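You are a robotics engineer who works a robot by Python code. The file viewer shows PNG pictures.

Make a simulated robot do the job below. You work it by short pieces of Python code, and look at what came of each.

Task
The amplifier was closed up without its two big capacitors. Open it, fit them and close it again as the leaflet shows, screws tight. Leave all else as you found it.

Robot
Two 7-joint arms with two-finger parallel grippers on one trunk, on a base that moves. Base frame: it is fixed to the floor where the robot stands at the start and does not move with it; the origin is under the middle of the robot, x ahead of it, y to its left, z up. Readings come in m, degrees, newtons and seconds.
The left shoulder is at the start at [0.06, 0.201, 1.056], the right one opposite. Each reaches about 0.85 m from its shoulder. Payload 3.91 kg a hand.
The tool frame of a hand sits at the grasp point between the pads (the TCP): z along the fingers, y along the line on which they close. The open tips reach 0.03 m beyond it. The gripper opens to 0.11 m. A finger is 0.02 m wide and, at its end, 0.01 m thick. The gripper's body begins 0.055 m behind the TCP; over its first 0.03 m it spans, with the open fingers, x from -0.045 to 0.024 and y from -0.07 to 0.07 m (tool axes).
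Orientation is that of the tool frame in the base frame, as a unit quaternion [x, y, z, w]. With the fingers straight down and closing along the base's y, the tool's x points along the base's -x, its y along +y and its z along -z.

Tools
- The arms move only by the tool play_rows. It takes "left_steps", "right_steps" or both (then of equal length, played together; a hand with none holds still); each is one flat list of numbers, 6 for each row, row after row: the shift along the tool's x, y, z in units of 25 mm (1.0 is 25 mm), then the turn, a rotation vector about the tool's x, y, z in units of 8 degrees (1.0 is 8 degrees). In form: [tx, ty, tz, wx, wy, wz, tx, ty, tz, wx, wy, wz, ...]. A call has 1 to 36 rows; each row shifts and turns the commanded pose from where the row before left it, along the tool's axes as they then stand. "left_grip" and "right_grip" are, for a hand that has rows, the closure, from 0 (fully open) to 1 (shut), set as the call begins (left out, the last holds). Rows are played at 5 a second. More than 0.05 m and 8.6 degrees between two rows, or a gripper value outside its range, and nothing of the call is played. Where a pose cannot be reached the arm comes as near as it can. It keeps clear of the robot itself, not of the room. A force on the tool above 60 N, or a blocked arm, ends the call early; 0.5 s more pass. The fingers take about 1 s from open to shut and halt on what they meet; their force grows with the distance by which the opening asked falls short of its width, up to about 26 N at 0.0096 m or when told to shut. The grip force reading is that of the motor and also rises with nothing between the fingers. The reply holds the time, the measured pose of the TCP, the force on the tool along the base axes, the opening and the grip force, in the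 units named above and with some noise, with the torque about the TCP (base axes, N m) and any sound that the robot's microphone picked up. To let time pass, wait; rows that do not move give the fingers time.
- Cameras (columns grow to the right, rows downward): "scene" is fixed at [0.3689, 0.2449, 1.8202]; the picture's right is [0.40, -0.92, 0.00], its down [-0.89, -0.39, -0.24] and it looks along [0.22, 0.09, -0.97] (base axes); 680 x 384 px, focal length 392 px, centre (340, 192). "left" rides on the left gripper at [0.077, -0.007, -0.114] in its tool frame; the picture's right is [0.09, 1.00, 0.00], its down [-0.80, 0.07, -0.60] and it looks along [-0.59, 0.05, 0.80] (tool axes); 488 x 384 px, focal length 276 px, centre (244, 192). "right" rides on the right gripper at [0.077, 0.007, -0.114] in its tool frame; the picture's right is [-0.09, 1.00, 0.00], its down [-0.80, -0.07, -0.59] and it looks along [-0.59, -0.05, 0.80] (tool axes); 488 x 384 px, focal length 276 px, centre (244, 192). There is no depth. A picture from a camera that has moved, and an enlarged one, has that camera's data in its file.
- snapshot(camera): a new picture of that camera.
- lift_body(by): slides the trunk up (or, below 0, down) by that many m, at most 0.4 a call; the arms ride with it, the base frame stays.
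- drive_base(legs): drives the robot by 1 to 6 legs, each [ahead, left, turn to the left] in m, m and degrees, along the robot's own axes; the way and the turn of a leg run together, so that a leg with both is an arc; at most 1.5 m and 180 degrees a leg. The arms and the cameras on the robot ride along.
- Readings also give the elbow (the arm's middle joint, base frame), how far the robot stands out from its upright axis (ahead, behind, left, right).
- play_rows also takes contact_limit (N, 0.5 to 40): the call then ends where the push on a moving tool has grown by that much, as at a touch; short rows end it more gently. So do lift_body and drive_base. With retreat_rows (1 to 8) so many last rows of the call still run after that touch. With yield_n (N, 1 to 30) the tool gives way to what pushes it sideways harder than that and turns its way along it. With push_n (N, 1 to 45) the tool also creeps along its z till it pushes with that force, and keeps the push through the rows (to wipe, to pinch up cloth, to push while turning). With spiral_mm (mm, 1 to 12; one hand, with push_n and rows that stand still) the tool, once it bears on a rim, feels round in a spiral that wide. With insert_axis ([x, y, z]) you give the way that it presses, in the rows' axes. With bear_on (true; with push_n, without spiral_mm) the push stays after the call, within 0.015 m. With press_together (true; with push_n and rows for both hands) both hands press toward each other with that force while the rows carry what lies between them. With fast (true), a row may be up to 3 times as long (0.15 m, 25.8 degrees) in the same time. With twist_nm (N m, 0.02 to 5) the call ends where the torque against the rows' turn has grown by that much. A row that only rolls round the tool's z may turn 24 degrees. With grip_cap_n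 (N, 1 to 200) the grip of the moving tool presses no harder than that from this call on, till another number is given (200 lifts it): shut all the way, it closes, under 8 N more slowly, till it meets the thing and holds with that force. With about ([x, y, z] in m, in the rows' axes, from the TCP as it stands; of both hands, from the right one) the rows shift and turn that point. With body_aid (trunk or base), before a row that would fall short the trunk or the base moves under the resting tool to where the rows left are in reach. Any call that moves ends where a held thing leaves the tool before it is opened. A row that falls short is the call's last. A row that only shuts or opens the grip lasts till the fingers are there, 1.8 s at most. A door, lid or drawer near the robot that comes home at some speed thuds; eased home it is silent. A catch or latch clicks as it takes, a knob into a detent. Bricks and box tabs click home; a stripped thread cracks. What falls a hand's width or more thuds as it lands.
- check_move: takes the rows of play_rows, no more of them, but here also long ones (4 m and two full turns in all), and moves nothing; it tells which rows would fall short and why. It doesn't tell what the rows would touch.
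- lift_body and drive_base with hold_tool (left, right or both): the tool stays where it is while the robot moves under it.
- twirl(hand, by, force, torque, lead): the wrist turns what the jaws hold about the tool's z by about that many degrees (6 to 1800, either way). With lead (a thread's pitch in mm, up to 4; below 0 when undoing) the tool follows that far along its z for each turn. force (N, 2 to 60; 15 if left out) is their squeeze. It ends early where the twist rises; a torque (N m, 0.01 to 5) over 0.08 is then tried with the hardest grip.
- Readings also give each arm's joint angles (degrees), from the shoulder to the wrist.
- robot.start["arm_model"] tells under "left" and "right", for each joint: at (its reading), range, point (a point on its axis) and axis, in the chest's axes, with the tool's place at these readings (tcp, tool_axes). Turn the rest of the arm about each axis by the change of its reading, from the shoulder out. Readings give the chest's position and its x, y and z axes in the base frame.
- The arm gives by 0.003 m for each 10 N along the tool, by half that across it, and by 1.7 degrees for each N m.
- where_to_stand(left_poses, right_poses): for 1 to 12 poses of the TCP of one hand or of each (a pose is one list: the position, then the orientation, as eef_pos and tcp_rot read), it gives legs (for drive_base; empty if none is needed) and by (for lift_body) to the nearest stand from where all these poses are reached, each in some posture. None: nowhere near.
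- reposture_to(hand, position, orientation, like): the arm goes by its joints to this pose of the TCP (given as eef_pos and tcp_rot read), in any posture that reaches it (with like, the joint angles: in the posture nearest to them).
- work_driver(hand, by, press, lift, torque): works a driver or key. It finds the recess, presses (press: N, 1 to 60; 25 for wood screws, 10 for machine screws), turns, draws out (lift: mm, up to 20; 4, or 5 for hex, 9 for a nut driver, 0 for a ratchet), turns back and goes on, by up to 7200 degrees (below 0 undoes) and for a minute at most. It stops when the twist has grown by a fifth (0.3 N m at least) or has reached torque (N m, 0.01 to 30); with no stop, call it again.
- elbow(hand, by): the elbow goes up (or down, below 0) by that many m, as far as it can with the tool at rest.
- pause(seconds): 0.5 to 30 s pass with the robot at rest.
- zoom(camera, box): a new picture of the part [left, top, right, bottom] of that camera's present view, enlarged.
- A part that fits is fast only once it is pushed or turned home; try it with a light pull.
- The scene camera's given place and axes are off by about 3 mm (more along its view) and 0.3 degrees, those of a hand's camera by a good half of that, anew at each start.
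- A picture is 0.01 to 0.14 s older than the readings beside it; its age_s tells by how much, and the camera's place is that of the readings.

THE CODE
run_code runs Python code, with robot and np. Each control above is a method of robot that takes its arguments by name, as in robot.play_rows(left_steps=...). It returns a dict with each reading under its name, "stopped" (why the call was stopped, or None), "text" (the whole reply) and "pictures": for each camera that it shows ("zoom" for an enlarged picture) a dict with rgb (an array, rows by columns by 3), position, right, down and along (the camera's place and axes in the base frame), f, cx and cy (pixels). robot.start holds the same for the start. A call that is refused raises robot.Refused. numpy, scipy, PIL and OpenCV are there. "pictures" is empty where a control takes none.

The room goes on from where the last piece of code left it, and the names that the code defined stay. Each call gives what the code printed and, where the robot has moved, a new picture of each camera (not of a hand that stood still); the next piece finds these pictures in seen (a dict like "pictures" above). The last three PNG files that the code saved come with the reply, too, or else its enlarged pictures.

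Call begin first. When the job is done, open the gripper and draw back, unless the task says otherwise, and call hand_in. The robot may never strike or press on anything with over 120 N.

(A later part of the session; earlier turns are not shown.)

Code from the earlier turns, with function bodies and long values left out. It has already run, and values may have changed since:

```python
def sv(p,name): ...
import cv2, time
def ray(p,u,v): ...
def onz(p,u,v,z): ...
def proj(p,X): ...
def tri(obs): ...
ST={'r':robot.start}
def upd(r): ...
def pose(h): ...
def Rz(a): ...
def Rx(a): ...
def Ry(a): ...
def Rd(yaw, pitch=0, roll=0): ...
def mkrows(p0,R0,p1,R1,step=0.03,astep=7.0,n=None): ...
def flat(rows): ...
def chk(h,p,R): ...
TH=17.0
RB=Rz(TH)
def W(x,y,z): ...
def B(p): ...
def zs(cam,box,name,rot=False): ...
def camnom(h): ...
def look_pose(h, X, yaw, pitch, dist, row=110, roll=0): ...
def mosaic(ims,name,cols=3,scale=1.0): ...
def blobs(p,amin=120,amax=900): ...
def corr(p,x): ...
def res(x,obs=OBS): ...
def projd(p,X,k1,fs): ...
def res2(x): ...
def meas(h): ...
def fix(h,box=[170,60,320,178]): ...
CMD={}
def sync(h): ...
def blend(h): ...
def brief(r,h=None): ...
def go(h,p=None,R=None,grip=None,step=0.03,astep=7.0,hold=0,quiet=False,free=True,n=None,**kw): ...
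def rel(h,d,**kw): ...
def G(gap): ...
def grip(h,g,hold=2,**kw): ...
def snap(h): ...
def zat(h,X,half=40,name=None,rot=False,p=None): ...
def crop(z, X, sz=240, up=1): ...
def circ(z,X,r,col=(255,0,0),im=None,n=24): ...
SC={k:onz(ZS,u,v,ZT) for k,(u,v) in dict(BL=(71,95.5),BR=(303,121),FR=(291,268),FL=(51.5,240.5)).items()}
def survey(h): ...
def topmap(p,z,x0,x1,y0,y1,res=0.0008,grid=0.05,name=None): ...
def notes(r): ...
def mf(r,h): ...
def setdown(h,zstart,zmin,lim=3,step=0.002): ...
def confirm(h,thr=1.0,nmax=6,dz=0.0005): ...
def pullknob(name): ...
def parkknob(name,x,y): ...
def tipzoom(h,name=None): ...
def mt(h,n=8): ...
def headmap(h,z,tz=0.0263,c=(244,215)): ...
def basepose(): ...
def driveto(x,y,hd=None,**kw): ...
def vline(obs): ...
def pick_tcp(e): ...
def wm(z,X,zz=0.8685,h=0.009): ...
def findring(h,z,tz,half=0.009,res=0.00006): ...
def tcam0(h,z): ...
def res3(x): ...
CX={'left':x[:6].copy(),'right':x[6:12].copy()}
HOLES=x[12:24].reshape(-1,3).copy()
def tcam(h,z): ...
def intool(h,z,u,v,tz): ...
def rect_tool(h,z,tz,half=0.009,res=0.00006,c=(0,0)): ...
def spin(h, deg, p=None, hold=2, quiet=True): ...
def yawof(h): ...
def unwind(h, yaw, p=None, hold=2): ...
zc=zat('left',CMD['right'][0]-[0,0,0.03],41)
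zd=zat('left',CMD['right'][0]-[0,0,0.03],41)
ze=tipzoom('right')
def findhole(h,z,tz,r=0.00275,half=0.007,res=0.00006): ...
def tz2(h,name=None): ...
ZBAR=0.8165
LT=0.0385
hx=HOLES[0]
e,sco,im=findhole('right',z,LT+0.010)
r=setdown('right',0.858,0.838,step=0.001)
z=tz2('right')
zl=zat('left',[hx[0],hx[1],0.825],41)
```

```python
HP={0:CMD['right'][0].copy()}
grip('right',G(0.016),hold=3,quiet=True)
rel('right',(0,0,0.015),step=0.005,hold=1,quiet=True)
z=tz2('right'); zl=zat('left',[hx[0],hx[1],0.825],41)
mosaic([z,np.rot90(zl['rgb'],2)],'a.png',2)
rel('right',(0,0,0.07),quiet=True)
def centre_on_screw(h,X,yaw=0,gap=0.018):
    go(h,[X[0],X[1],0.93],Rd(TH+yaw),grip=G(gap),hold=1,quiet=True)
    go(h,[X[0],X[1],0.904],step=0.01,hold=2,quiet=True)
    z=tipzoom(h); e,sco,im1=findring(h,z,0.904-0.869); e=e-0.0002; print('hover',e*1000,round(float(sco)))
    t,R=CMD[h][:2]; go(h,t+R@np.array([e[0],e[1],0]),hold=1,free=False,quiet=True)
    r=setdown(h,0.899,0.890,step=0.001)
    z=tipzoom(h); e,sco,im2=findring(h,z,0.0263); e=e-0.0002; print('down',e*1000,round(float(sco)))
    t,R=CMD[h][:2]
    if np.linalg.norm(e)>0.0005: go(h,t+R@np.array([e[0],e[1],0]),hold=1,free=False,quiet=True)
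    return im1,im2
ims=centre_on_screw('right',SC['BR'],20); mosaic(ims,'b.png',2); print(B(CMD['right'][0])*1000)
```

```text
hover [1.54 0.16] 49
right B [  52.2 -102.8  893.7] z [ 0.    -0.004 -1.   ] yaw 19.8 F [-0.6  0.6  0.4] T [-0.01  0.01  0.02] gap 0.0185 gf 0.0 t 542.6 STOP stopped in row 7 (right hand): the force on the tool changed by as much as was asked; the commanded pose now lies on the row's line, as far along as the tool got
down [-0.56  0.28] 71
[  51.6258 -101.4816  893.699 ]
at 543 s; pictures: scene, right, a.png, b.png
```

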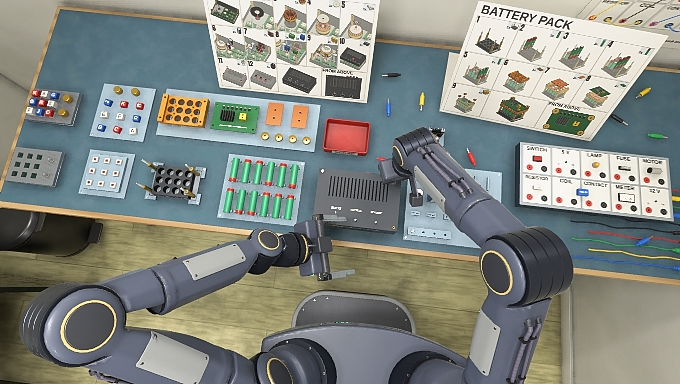

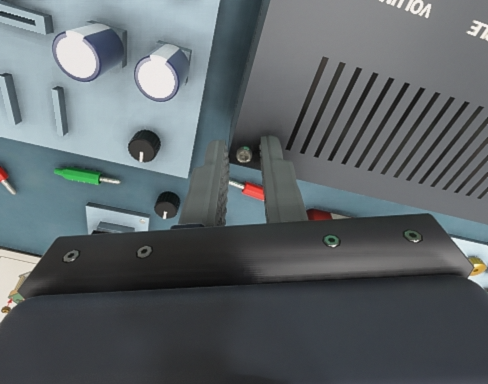

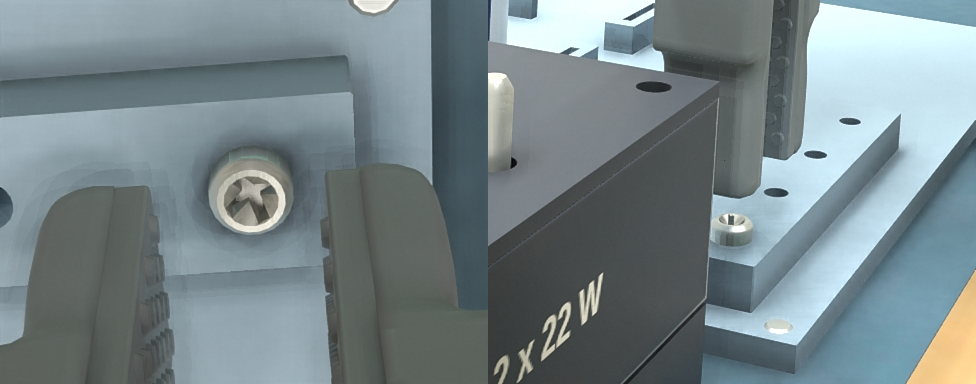

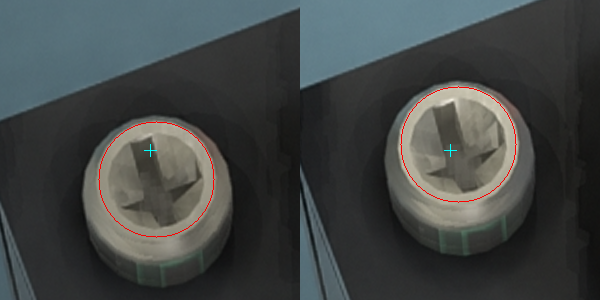

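```python
SC['BR']=np.array([*CMD['right'][0][:2],0.869])
rel('right',(0,0,0.0003),hold=1,free=False,quiet=True)
def undo(h):
    for i in range(2):
        r=upd(robot.twirl(hand=h,by=-1800 if i==0 else -720,force=60,torque=0.3,lead=-0.8)); brief(r,h); notes(r); sync(h)
        if r['stopped']: break
    return r
r=undo('right')
zd=tipzoom('right'); zc=zat('left',SC['BR'],41)
mosaic([np.rot90(zc['rgb'],2),zd],'a.png',2)
```

```text
right B [  51.3 -103.   902.6] z [-0.002 -0.014 -1.   ] yaw -149.2 F [0.4 0.4 0.2] T [-0.03 -0.01  0.03] gap 0.0 gf 17.8 t 603.7 STOP the grip shut on nothing
   | fingers rolled: -910.0
   | strokes: 6
at 604 s; pictures: scene, right, a.png
```

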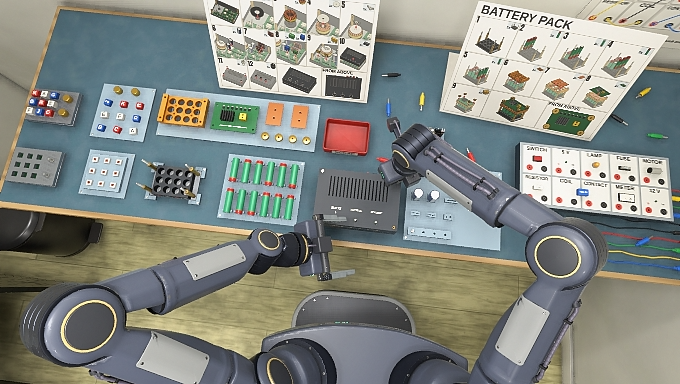

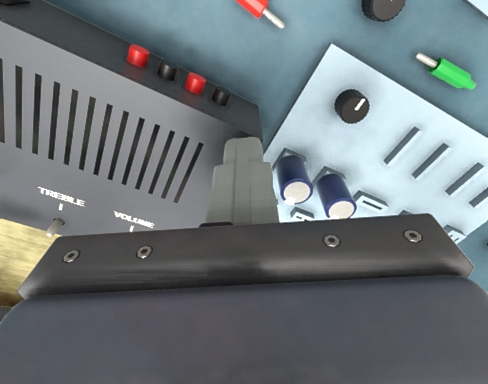

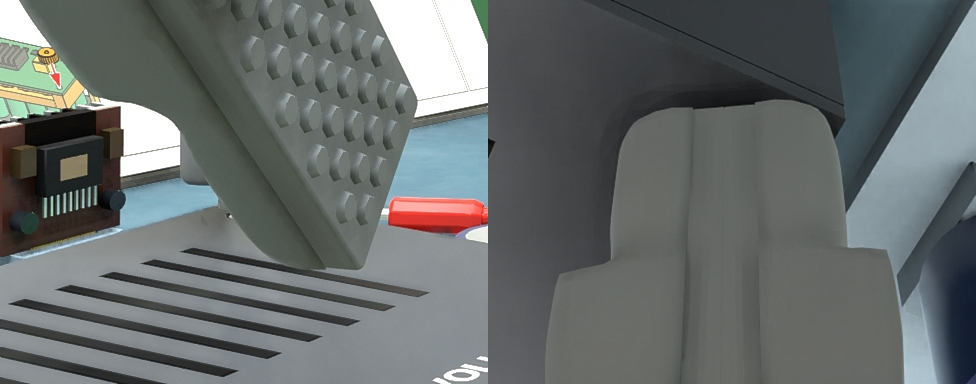

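```python
rel('right',(0,0,0.003),free=False,quiet=True)
grip('right',G(0.018),hold=3,quiet=True)
go('left',W(-0.06,0.10,0.935),Rd(TH-65,47),quiet=True,hold=2)
unwind('right',115,[*SC['BR'][:2],0.906])
zd=tipzoom('right'); zc=zat('left',SC['BR'],41)
mosaic([np.rot90(zc['rgb'],2),zd],'a.png',2); brief(ST['r'],'right')
```

```text
right B [  52.3 -101.1  904.9] z [-0.006 -0.    -1.   ] yaw 115.1 F [-0.6  0.9  0.6] T [ 0.03 -0.02  0.02] gap 0.0183 gf 0.0 t 611.0
at 611 s; pictures: scene, right, left, a.png
```

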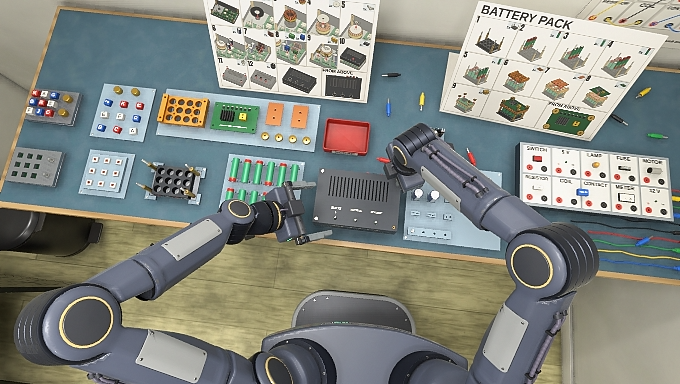

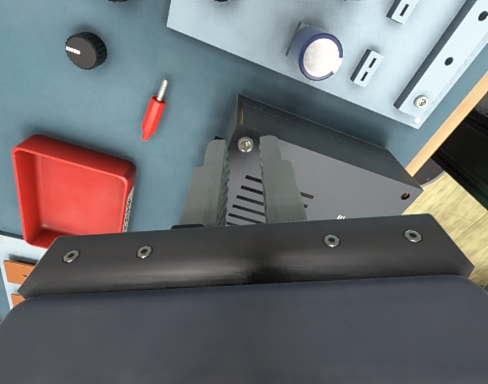

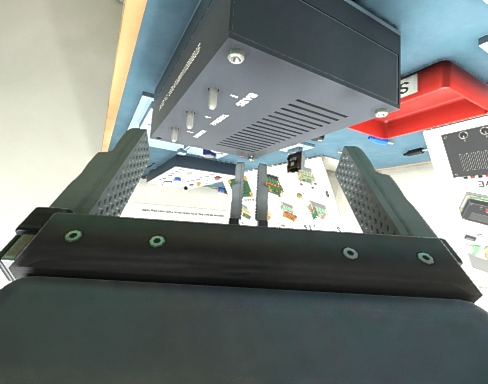

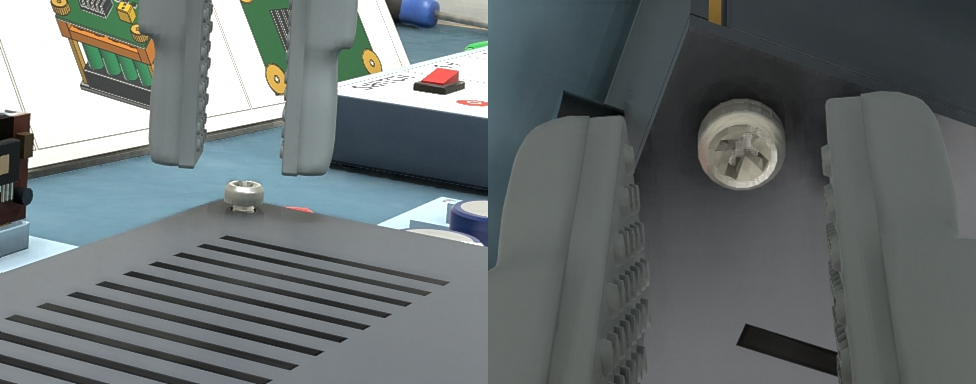

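```python
unwind('right',20,[*SC['BR'][:2],0.903])
r=setdown('right',0.899,0.890,step=0.001)
rel('right',(0,0,0.0006),hold=1,free=False,quiet=True)
z=tipzoom('right'); e,sco,im=findring('right',z,0.0263-0.0012); print(e*1000)
r=undo('right')
zd=tipzoom('right'); zc=zat('left',SC['BR'],41)
mosaic([np.rot90(zc['rgb'],2),zd,im],'a.png',3)
```

```text
right B [  53.3 -100.   894.3] z [ 0.004 -0.002 -1.   ] yaw 20.2 F [ 0.1 -0.1  0.5] T [0.03 0.03 0.  ] gap 0.0183 gf 0.1 t 617.1 STOP stopped in row 7 (right hand): the force on the tool changed by as much as was asked; the commanded pose now lies on the row's line, as far along as the tool got
[ 1.14 -1.32]
right B [  52.5 -101.9  902.2] z [-0.002 -0.008 -1.   ] yaw -159.9 F [ 0.5 -0.5  0.8] T [-0.01 -0.01  0.  ] gap 0.0078 gf 26.7 t 664.5 STOP it has come off its thread and is still held
   | fingers rolled: -720.0
   | strokes: 5
at 664 s; pictures: scene, right, a.png
```

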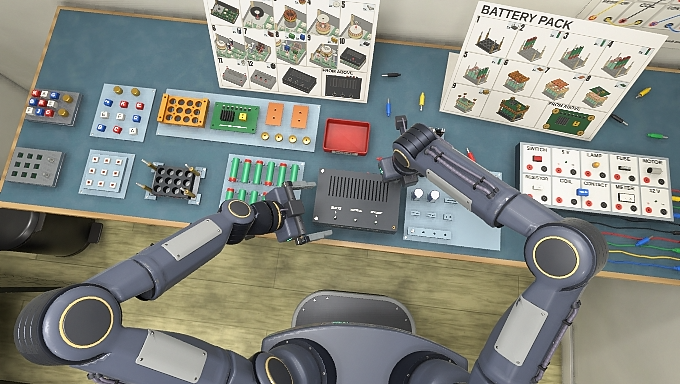

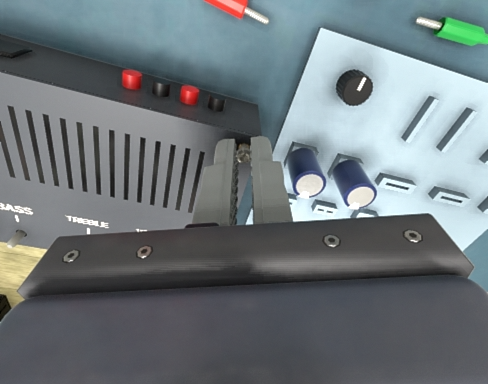

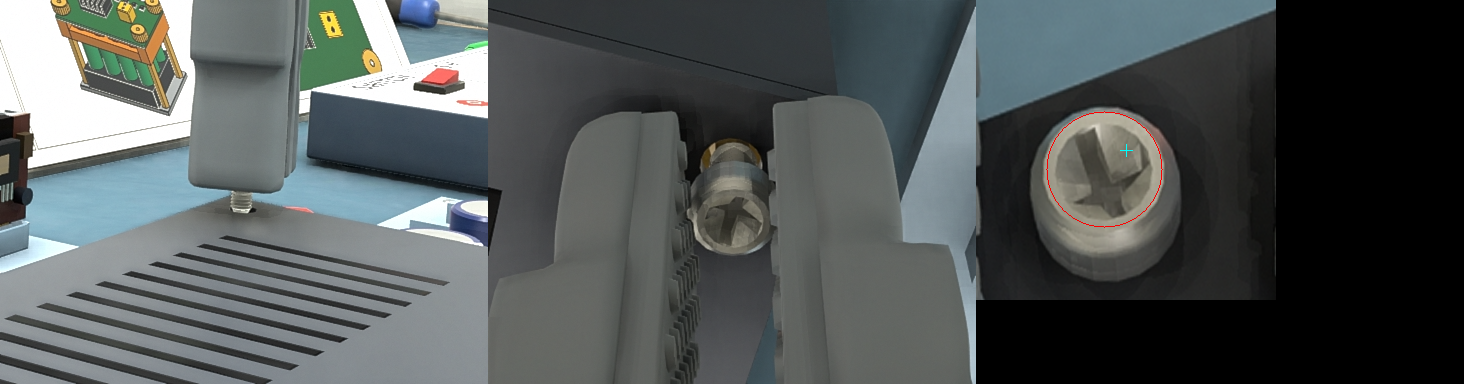

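```python
rel('right',(0,0,0.025),step=0.004,free=False,quiet=True)
unwind('right',0)
LV=(W(-0.135,0.03,0.935),Rd(TH-75,47))
go('left',*LV,quiet=True)
ZBAR=0.8160
def overhole(i):
    hx=HOLES[i]
    go('right',[hx[0],hx[1],0.93],Rd(TH),quiet=True)
    go('right',[hx[0],hx[1],0.875],step=0.02,hold=1,quiet=True)
    go('right',[hx[0],hx[1],0.863],step=0.01,hold=2)
    z=tz2('right'); e,sco,im=findhole('right',z,0.863-0.8145); print(e*1000,sco)
    zl=zat('left',[hx[0],hx[1],0.822],41)
    im2=np.asarray(zl['rgb']).astype(np.uint8).copy()
    return z,im,zl
def vert(z,u,v,zz,dz=0.016,rot=True,up=3,sz=130):
    # picture with the vertical through pixel (u,v) at height zz drawn in
    X=onz(z,u,v,zz); q=crop(z,X+[0,0,dz/2],sz,up); im=q['rgb'].copy()
    a=proj(q,X); b=proj(q,X+[0,0,dz]); cv2.line(im,(int(a[0]),int(a[1])),(int(b[0]),int(b[1])),(255,0,0),1)
    return np.rot90(im,2) if rot else im
def holeworld(z,X,r=0.00275,half=0.006,res=0.00006):
    b=B(X); im=topmap(z,X[2],b[0]-half,b[0]+half,b[1]-half,b[1]+half,res=res,grid=0)
    g=cv2.cvtColor(im,cv2.COLOR_RGB2GRAY).astype(np.float32); n=int(r*1.3/res); yy,xx=np.mgrid[-n:n+1,-n:n+1]; rr=np.hypot(xx,yy)*res
    a=(rr<r).astype(np.float32); o=((rr>r)&(rr<r*1.3)).astype(np.float32)
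    sc_=cv2.filter2D(g,-1,o/o.sum()-a/a.sum()); i,j=np.unravel_index(sc_.argmax(),sc_.shape)
    return W(b[0]+half-i*res,b[1]+half-j*res,X[2])
def sideview(zl,X,**k):
    Xh=holeworld(zl,np.array(X),**k); c=proj(zl,Xh); return vert(zl,c[0],c[1],Xh[2])
z,im,zl=overhole(1); mosaic([z,im,sideview(zl,HOLES[1])],'a.png',3)
```

```text
right B [ -66.9 -184.4  862.9] z [-0.002  0.    -1.   ] yaw 0.1 F [-0.4  0.7  0.4] T [-0.03 -0.    0.01] gap 0.0078 gf 25.5 t 678.4 
[-0.1   0.92] (0.72, np.float64(2.85))
at 678 s; pictures: scene, right, left, a.png
```

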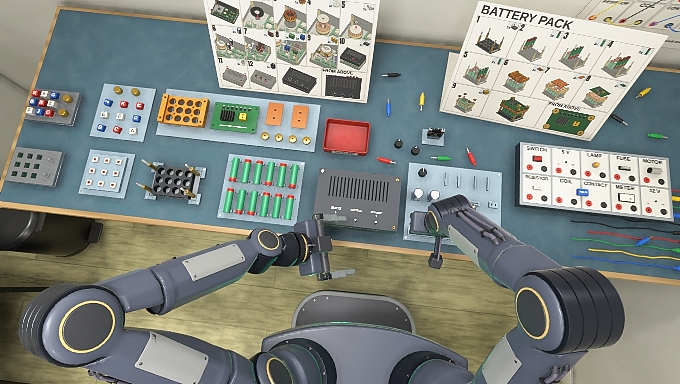

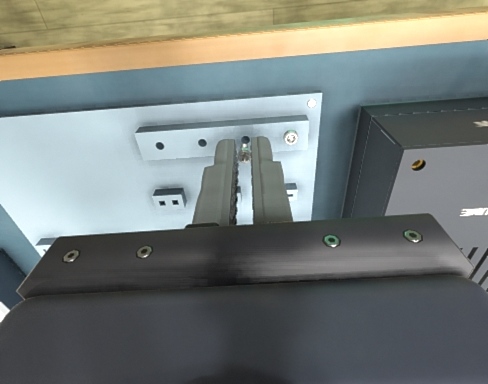

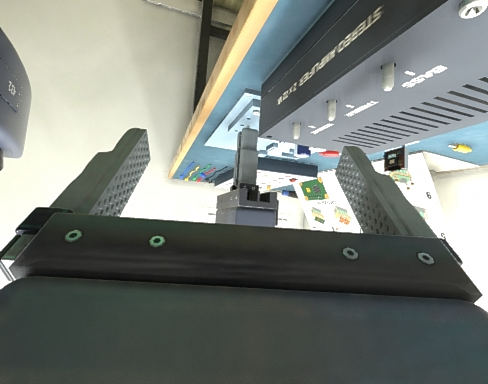

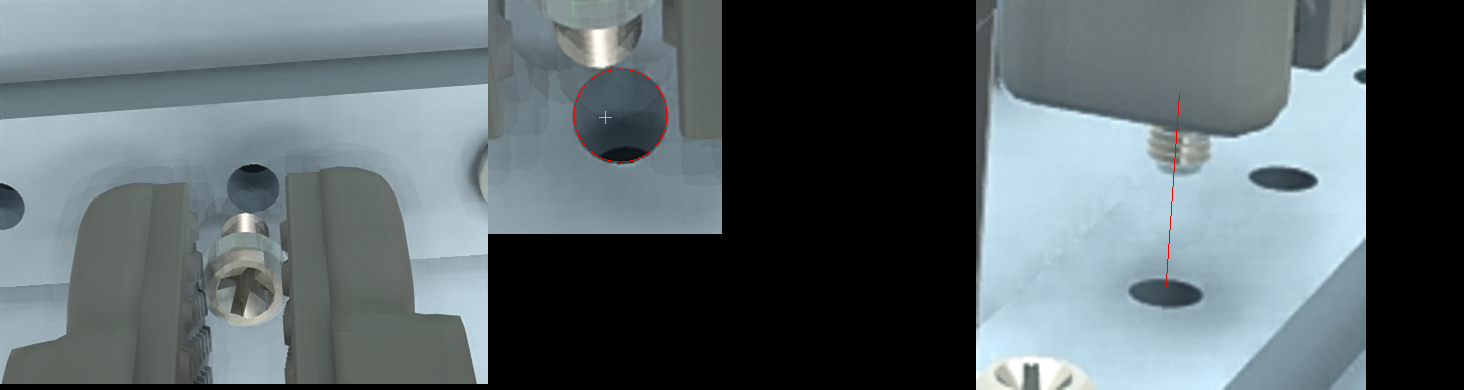

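```python
def dropin(i,dx,dy):
    rel('right',(dx,dy,0),hold=1,free=False,quiet=True)
    r=setdown('right',0.857,0.838,step=0.001)
    if pose('right')[0][2]<0.8495:
        HP[i]=CMD['right'][0].copy()
        grip('right',G(0.016),hold=3,quiet=True)
        rel('right',(0,0,0.015),step=0.005,hold=1,quiet=True)
        z=tz2('right'); zl=zat('left',HOLES[i],41)
        rel('right',(0,0,0.07),quiet=True)
        return [z,np.rot90(zl['rgb'],2)]
o=dropin(1,0,0.0009)
if o:
    mosaic(o,'a.png',2)
    go('left',W(-0.10,0.26,0.95),Rd(TH-80,45),quiet=True)
    ims=centre_on_screw('right',SC['FL'],20); mosaic(ims,'b.png',2); print(B(CMD['right'][0])*1000,ST['r']['right_joint angles'])
```

```text
right B [ -66.5 -184.2  846.7] z [-0.002  0.    -1.   ] yaw 0.1 F [-0.6  0.3  0.3] T [-0.02 -0.    0.01] gap 0.0078 gf 26.3 t 683.4 STOP stopped in row 15 (right hand): the force on the tool changed by as much as was asked; the commanded pose now lies on the row's line, as far along as the tool got
hover [ 0.04 -1.46] 127
right B [-68.5  91.4 895.2] z [ 0.004  0.    -1.   ] yaw 19.8 F [ 0.3  0.1 -0.1] T [0.01 0.02 0.  ] gap 0.0181 gf 0.1 t 695.3 STOP stopped in row 6 (right hand): the force on the tool changed by as much as was asked; the commanded pose now lies on the row's line, as far along as the tool got
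down [ 0.28 -0.26] 133
[-68.2917  91.2116 895.2   ] [-46.9, 60.6, -5.5, 81.0, -12.3, 52.9, 33.1]
at 695 s; pictures: scene, right, left, a.png, b.png
```

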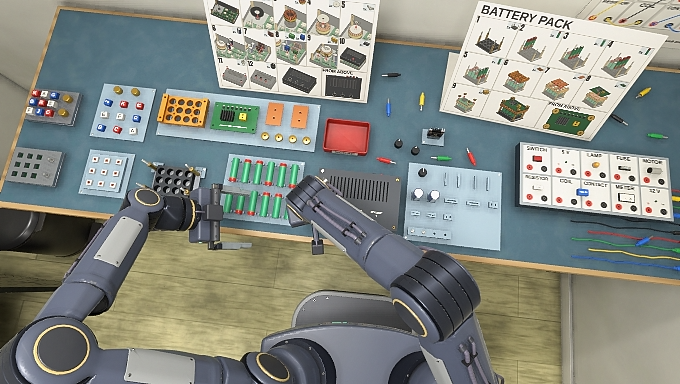

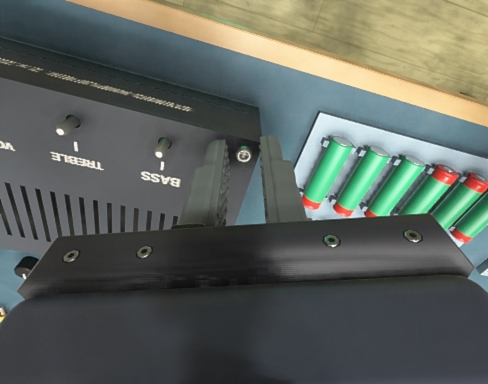

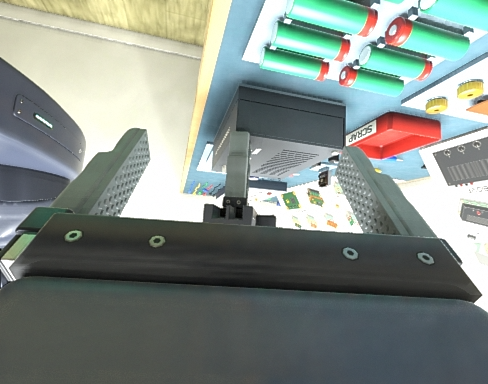

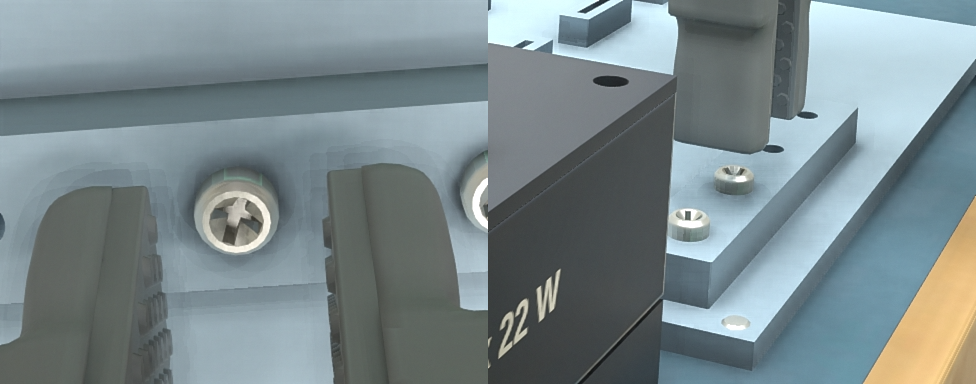

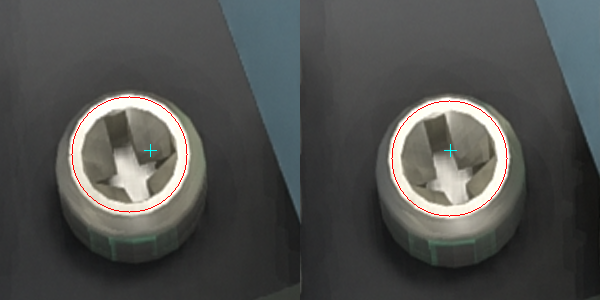

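```python
SC['FL']=np.array([*CMD['right'][0][:2],0.869])
def undo(h,X):
    z0=CMD[h][0][2]
    r=upd(robot.twirl(hand=h,by=-540,force=60,torque=0.3,lead=-0.2)); brief(r,h); notes(r); sync(h)
    if r['stopped']: return r
    unwind(h,20,[X[0],X[1],z0+0.0003])
    z=tipzoom(h); e,sco,im=findring(h,z,0.0263-0.0008); e=e-0.0002; print('mid',e*1000,round(float(sco))); sv({'rgb':im},'b.png')
    t,R=CMD[h][:2]
    if 0.0005<np.linalg.norm(e)<0.003: go(h,t+R@np.array([e[0],e[1],0]),hold=1,free=False,quiet=True)
    r=upd(robot.twirl(hand=h,by=-1800,force=60,torque=0.3,lead=-0.8)); brief(r,h); notes(r); sync(h)
    return r
rel('right',(0,0,0.0002),hold=1,free=False,quiet=True)
r=undo('right',SC['FL'])
zd=tipzoom('right'); zc=zat('left',SC['FL'],41)
mosaic([np.rot90(zc['rgb'],2),zd],'a.png',2)
```

```text
right B [-68.4  92.6 897.9] z [-0.004 -0.002 -1.   ] yaw -160.0 F [-0.8 -0.2  0.3] T [ 0.03 -0.02 -0.01] gap 0.0154 gf 0.0 t 731.3 
   | fingers rolled: -540.0
   | strokes: 4
mid [0.7 0.1] 125
right B [-68.   90.1 901.8] z [-0.002 -0.015 -1.   ] yaw -129.4 F [-0.   0.6 -1.3] T [0.02 0.02 0.02] gap 0.0079 gf 25.5 t 797.5 STOP it has come off its thread and is still held
   | fingers rolled: -930.0
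   | strokes: 6
at 798 s; pictures: scene, right, b.png, a.png
```

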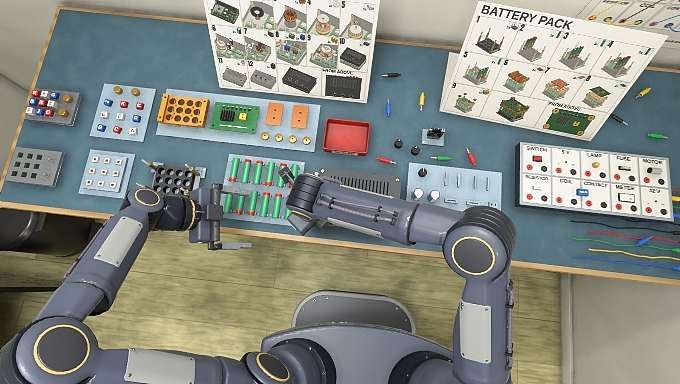

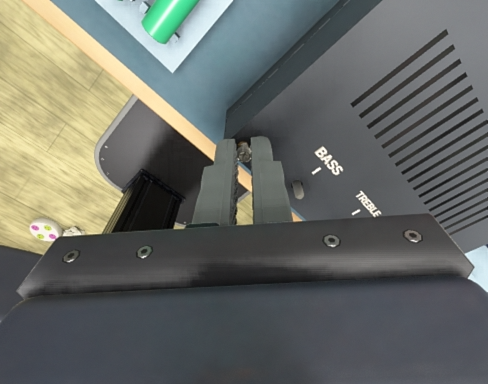

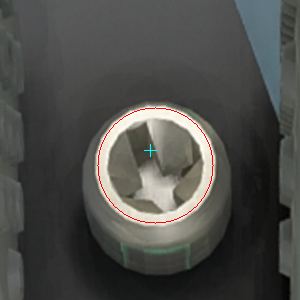

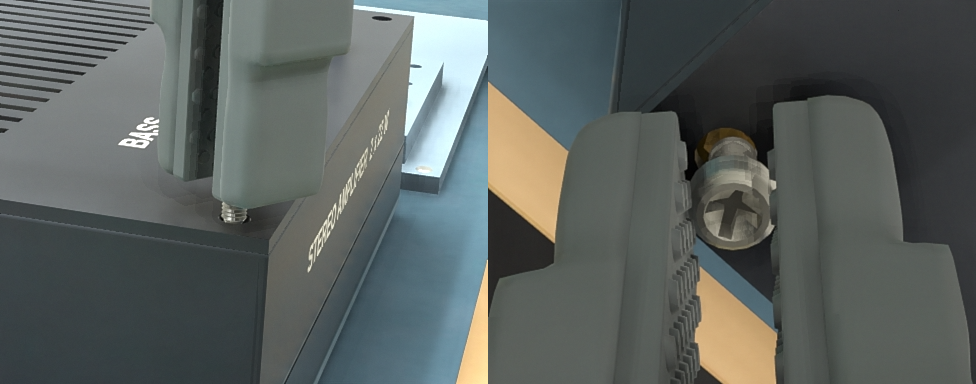

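```python
rel('right',(0,0,0.028),step=0.004,free=False,quiet=True)
unwind('right',0)
go('right',[HOLES[2][0],HOLES[2][1],0.93],Rd(TH),quiet=True)
go('left',*LV,quiet=True)
z,im,zl=overhole(2); mosaic([z,im,sideview(zl,HOLES[2])],'a.png',3)
```

```text
right B [ -66.1 -213.6  862.4] z [ 0.002  0.002 -1.   ] yaw -0.2 F [-0.4 -0.5  0.3] T [-0.03  0.01 -0.03] gap 0.0079 gf 25.9 t 814.6 
[-0.64  0.32] (0.52, np.float64(2.85))
at 815 s; pictures: scene, right, left, a.png
```

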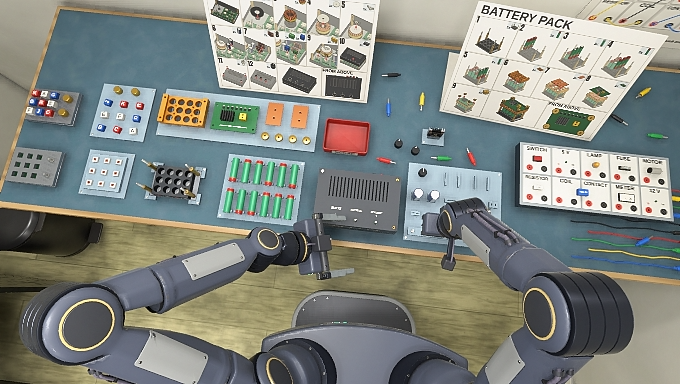

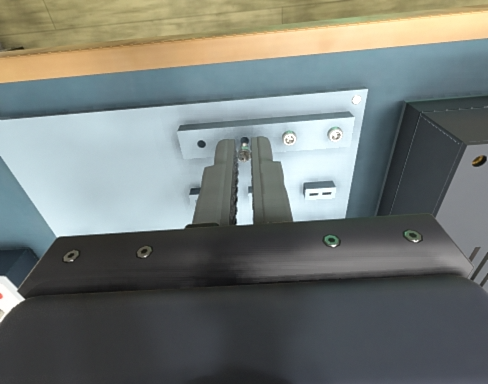

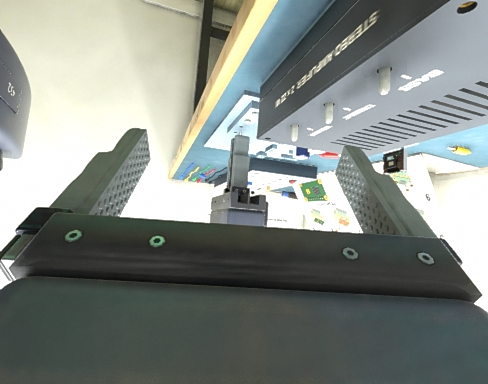

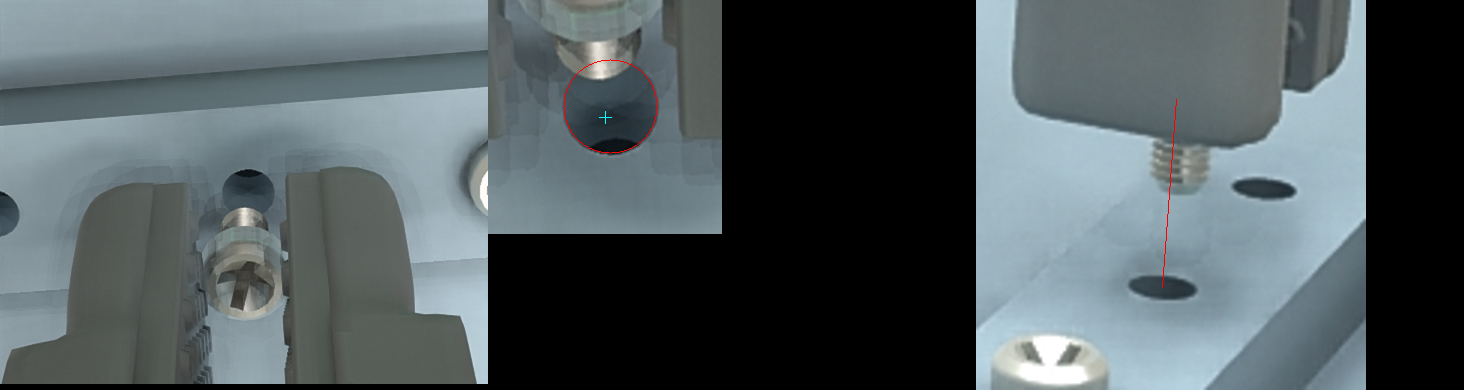

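```python
o=dropin(2,0.0007,0.0003)
if o:
    mosaic(o,'a.png',2)
    go('left',W(-0.06,0.27,0.95),Rd(TH-65,45),quiet=True)
    ims=centre_on_screw('right',SC['BL']+RB@np.array([-0.001,0,0]),20); mosaic(ims,'b.png',2); print(B(CMD['right'][0])*1000,ST['r']['right_joint angles'])
```

```text
right B [ -65.4 -213.   844.8] z [ 0.002  0.002 -1.   ] yaw -0.2 F [0.2 0.3 0.5] T [ 0.01 -0.03  0.01] gap 0.0079 gf 26.3 t 819.4 STOP stopped in row 14 (right hand): the force on the tool changed by as much as was asked; the commanded pose now lies on the row's line, as far along as the tool got
hover [-0.86 -2.72] 82
right B [ 53.4  89.9 895. ] z [ 0.    -0.006 -1.   ] yaw 19.8 F [0.  0.  0.1] T [0.   0.01 0.02] gap 0.0179 gf 0.0 t 832.2 STOP stopped in row 7 (right hand): the force on the tool changed by as much as was asked; the commanded pose now lies on the row's line, as far along as the tool got
down [-0.14 -0.14] 90
[ 54.245   89.2933 895.    ] [-38.5, 73.4, -8.3, 50.8, -9.2, 68.0, 20.4]
at 832 s; pictures: scene, right, left, a.png, b.png
```

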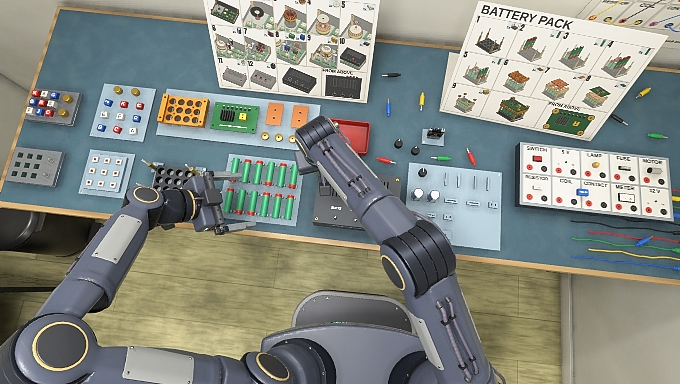

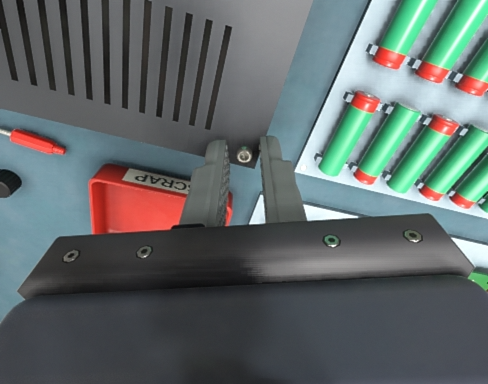

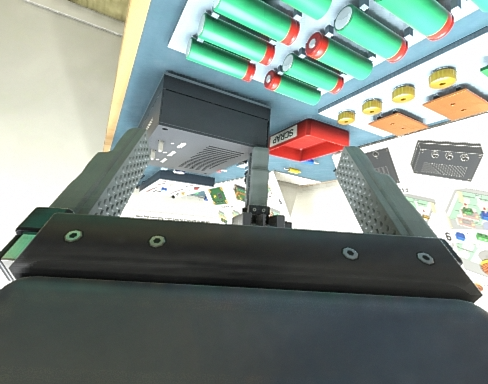

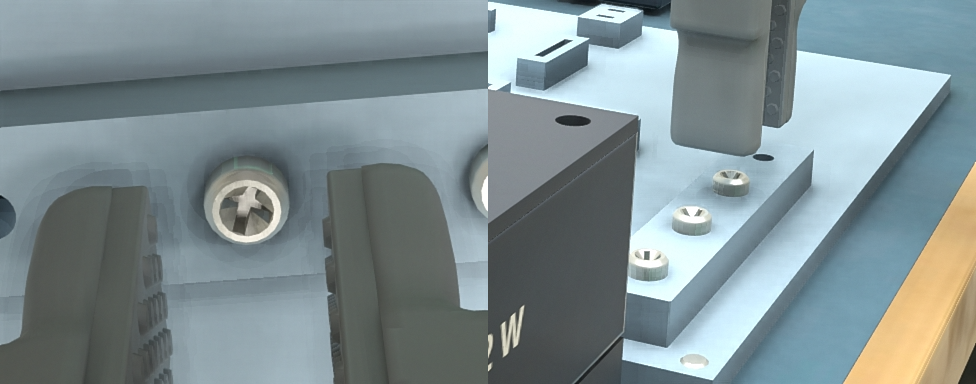

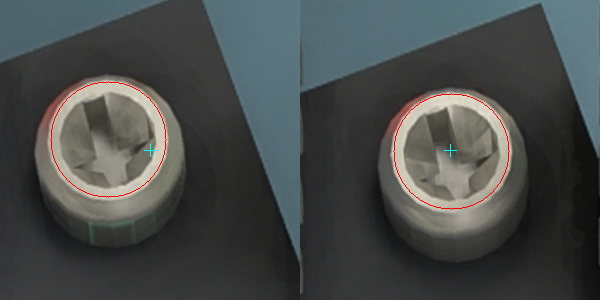

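```python
SC['BL']=np.array([*CMD['right'][0][:2],0.869])
rel('right',(0,0,0.0002),hold=1,free=False,quiet=True)
r=undo('right',SC['BL'])
zd=tipzoom('right'); zc=zat('left',SC['BL'],41)
mosaic([np.rot90(zc['rgb'],2),zd],'a.png',2)
```

```text
right B [ 53.7  90.  895.2] z [-0.014 -0.01  -1.   ] yaw -159.8 F [-0.6  0.1  0.5] T [-0.02  0.05 -0.03] gap 0.0148 gf 0.1 t 868.5 
   | fingers rolled: -540.0
   | strokes: 4
mid [1.18 0.76] 82
right B [ 54.8  89.5 898.5] z [-0.006  0.003 -1.   ] yaw -149.6 F [-0.5 -0.8 -0.1] T [ 0.03 -0.02  0.  ] gap 0.0156 gf 0.1 t 936.9 
   | fingers rolled: -910.0
   | strokes: 6
at 937 s; pictures: scene, right, b.png, a.png
```

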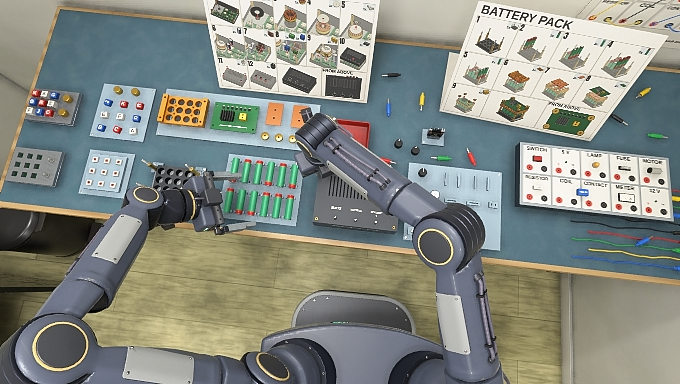

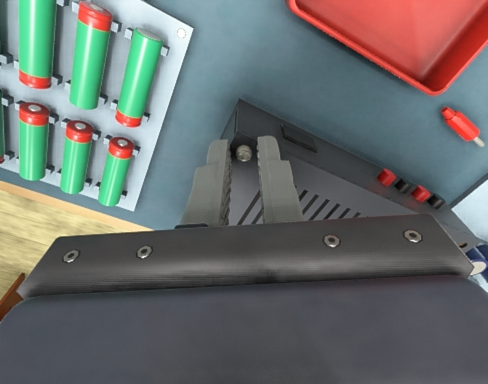

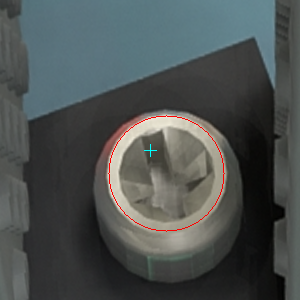

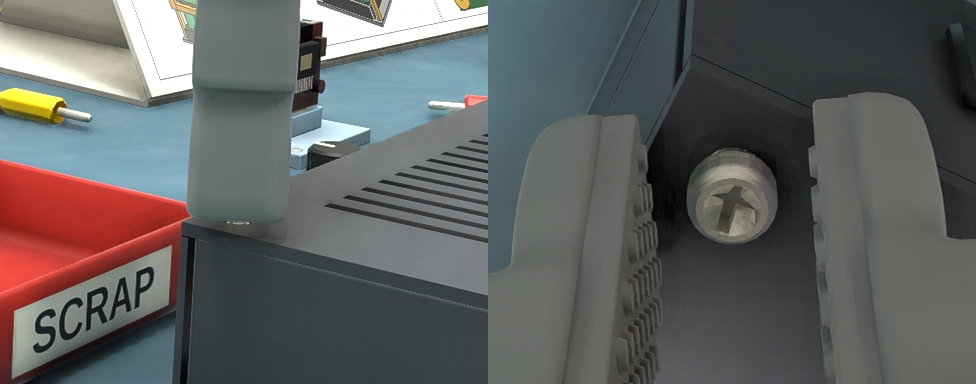

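```python
unwind('right',20)
r=upd(robot.twirl(hand='right',by=-720,force=60,torque=0.3,lead=-0.8)); brief(r,'right'); notes(r); sync('right')
zd=tipzoom('right'); zc=zat('left',SC['BL'],41)
mosaic([np.rot90(zc['rgb'],2),zd],'a.png',2)
```

```text
right B [ 53.7  89.  905.7] z [-0.002 -0.    -1.   ] yaw -149.7 F [ 0.7  0.2 -0.7] T [-0.05 -0.02 -0.02] gap 0.0076 gf 25.9 t 951.5 STOP it has come off its thread and is still held
   | fingers rolled: -190.0
   | strokes: 2
at 952 s; pictures: scene, right, a.png
```

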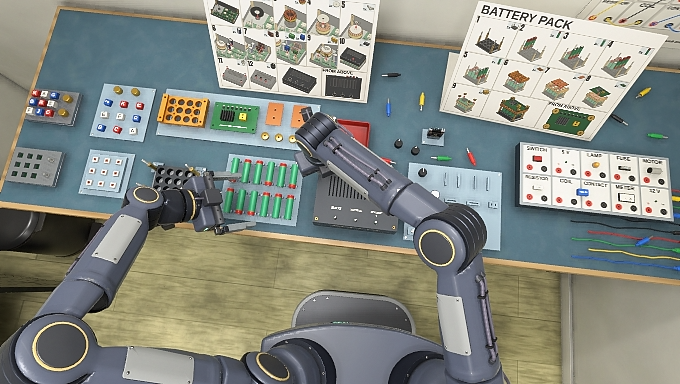

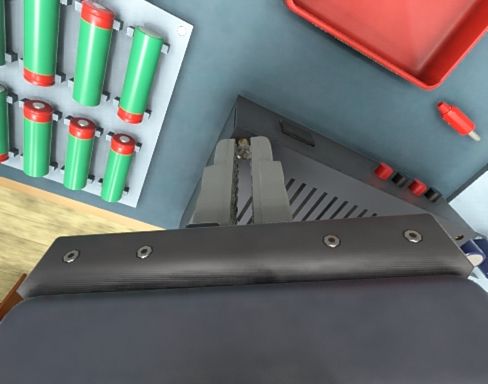

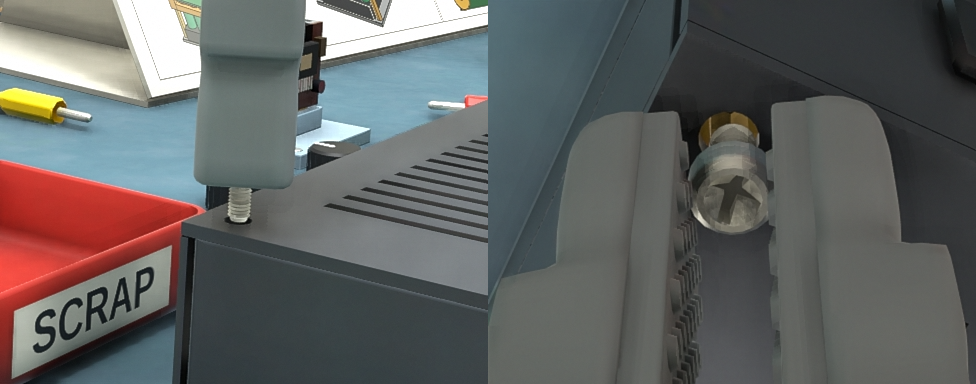

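```python
rel('right',(0,0,0.025),step=0.004,free=False,quiet=True)
unwind('right',0)
go('right',[HOLES[3][0],HOLES[3][1],0.93],Rd(TH),quiet=True)
go('left',*LV,quiet=True)
z,im,zl=overhole(3); mosaic([z,im,sideview(zl,HOLES[3])],'a.png',3)
```

```text
right B [ -66.2 -240.7  862.6] z [ 0.  0. -1.] yaw 0.2 F [ 0.1 -0.  -0.1] T [ 0.04 -0.01  0.01] gap 0.0076 gf 26.2 t 969.1 
[-0.16  0.08] (0.45, np.float64(2.85))
at 969 s; pictures: scene, right, left, a.png
```

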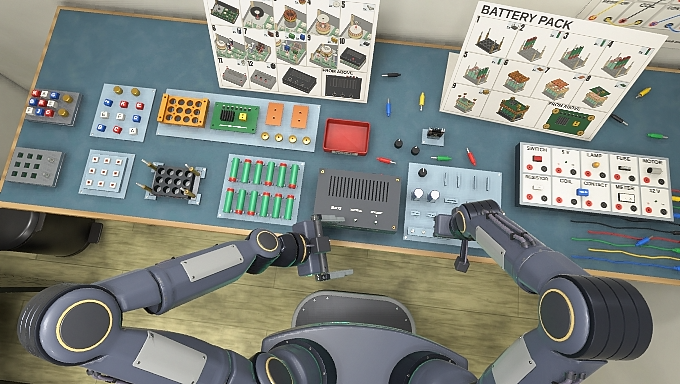

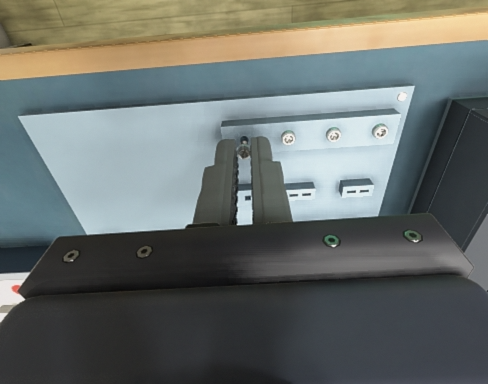

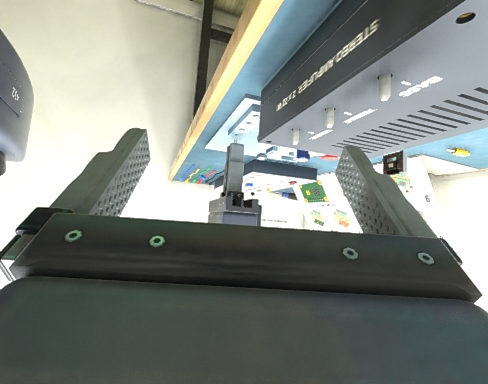

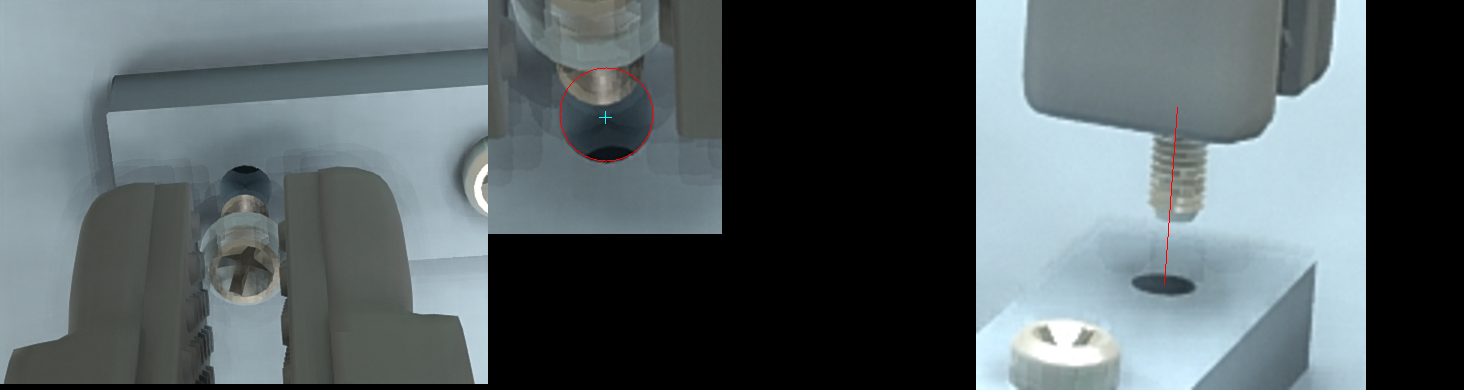

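```python
o=dropin(3,0.00065,0.0001)
if o:
    mosaic(o,'a.png',2)
    go('left',W(-0.01,0.17,0.96),Rd(TH-90,20),hold=2)
    go('right',W(-0.01,-0.18,0.96),Rd(TH+90,20),grip=0,hold=3)
    ZLs=zat('left',W(-0.008,0.098,0.84),115); ZRs=zat('right',W(-0.008,-0.108,0.84),115)
    mosaic([np.rot90(ZLs['rgb'],2),np.rot90(ZRs['rgb'],2)],'b.png',2,1.4)
```

```text
right B [ -66.3 -241.1  846.9] z [ 0.  0. -1.] yaw 0.2 F [-0.5  0.1  1.6] T [ 0.02  0.02 -0.03] gap 0.0076 gf 26.0 t 973.2 STOP stopped in row 11 (right hand): the force on the tool changed by as much as was asked; the commanded pose now lies on the row's line, as far along as the tool got
left B [-10.3 173.7 957.5] z [-0.001 -0.342 -0.94 ] yaw -89.8 F [-0.   0.5 -0.3] T [ 0.01 -0.02  0.01] gap 0.1102 gf 0.0 t 978.8 
right B [ -10.4 -179.7  960.3] z [ 0.001  0.341 -0.94 ] yaw 89.7 F [-0.3  0.3 -0.3] T [-0.02 -0.    0.01] gap 0.11 gf 0.0 t 982.2
at 982 s; pictures: scene, right, left, a.png, b.png
```

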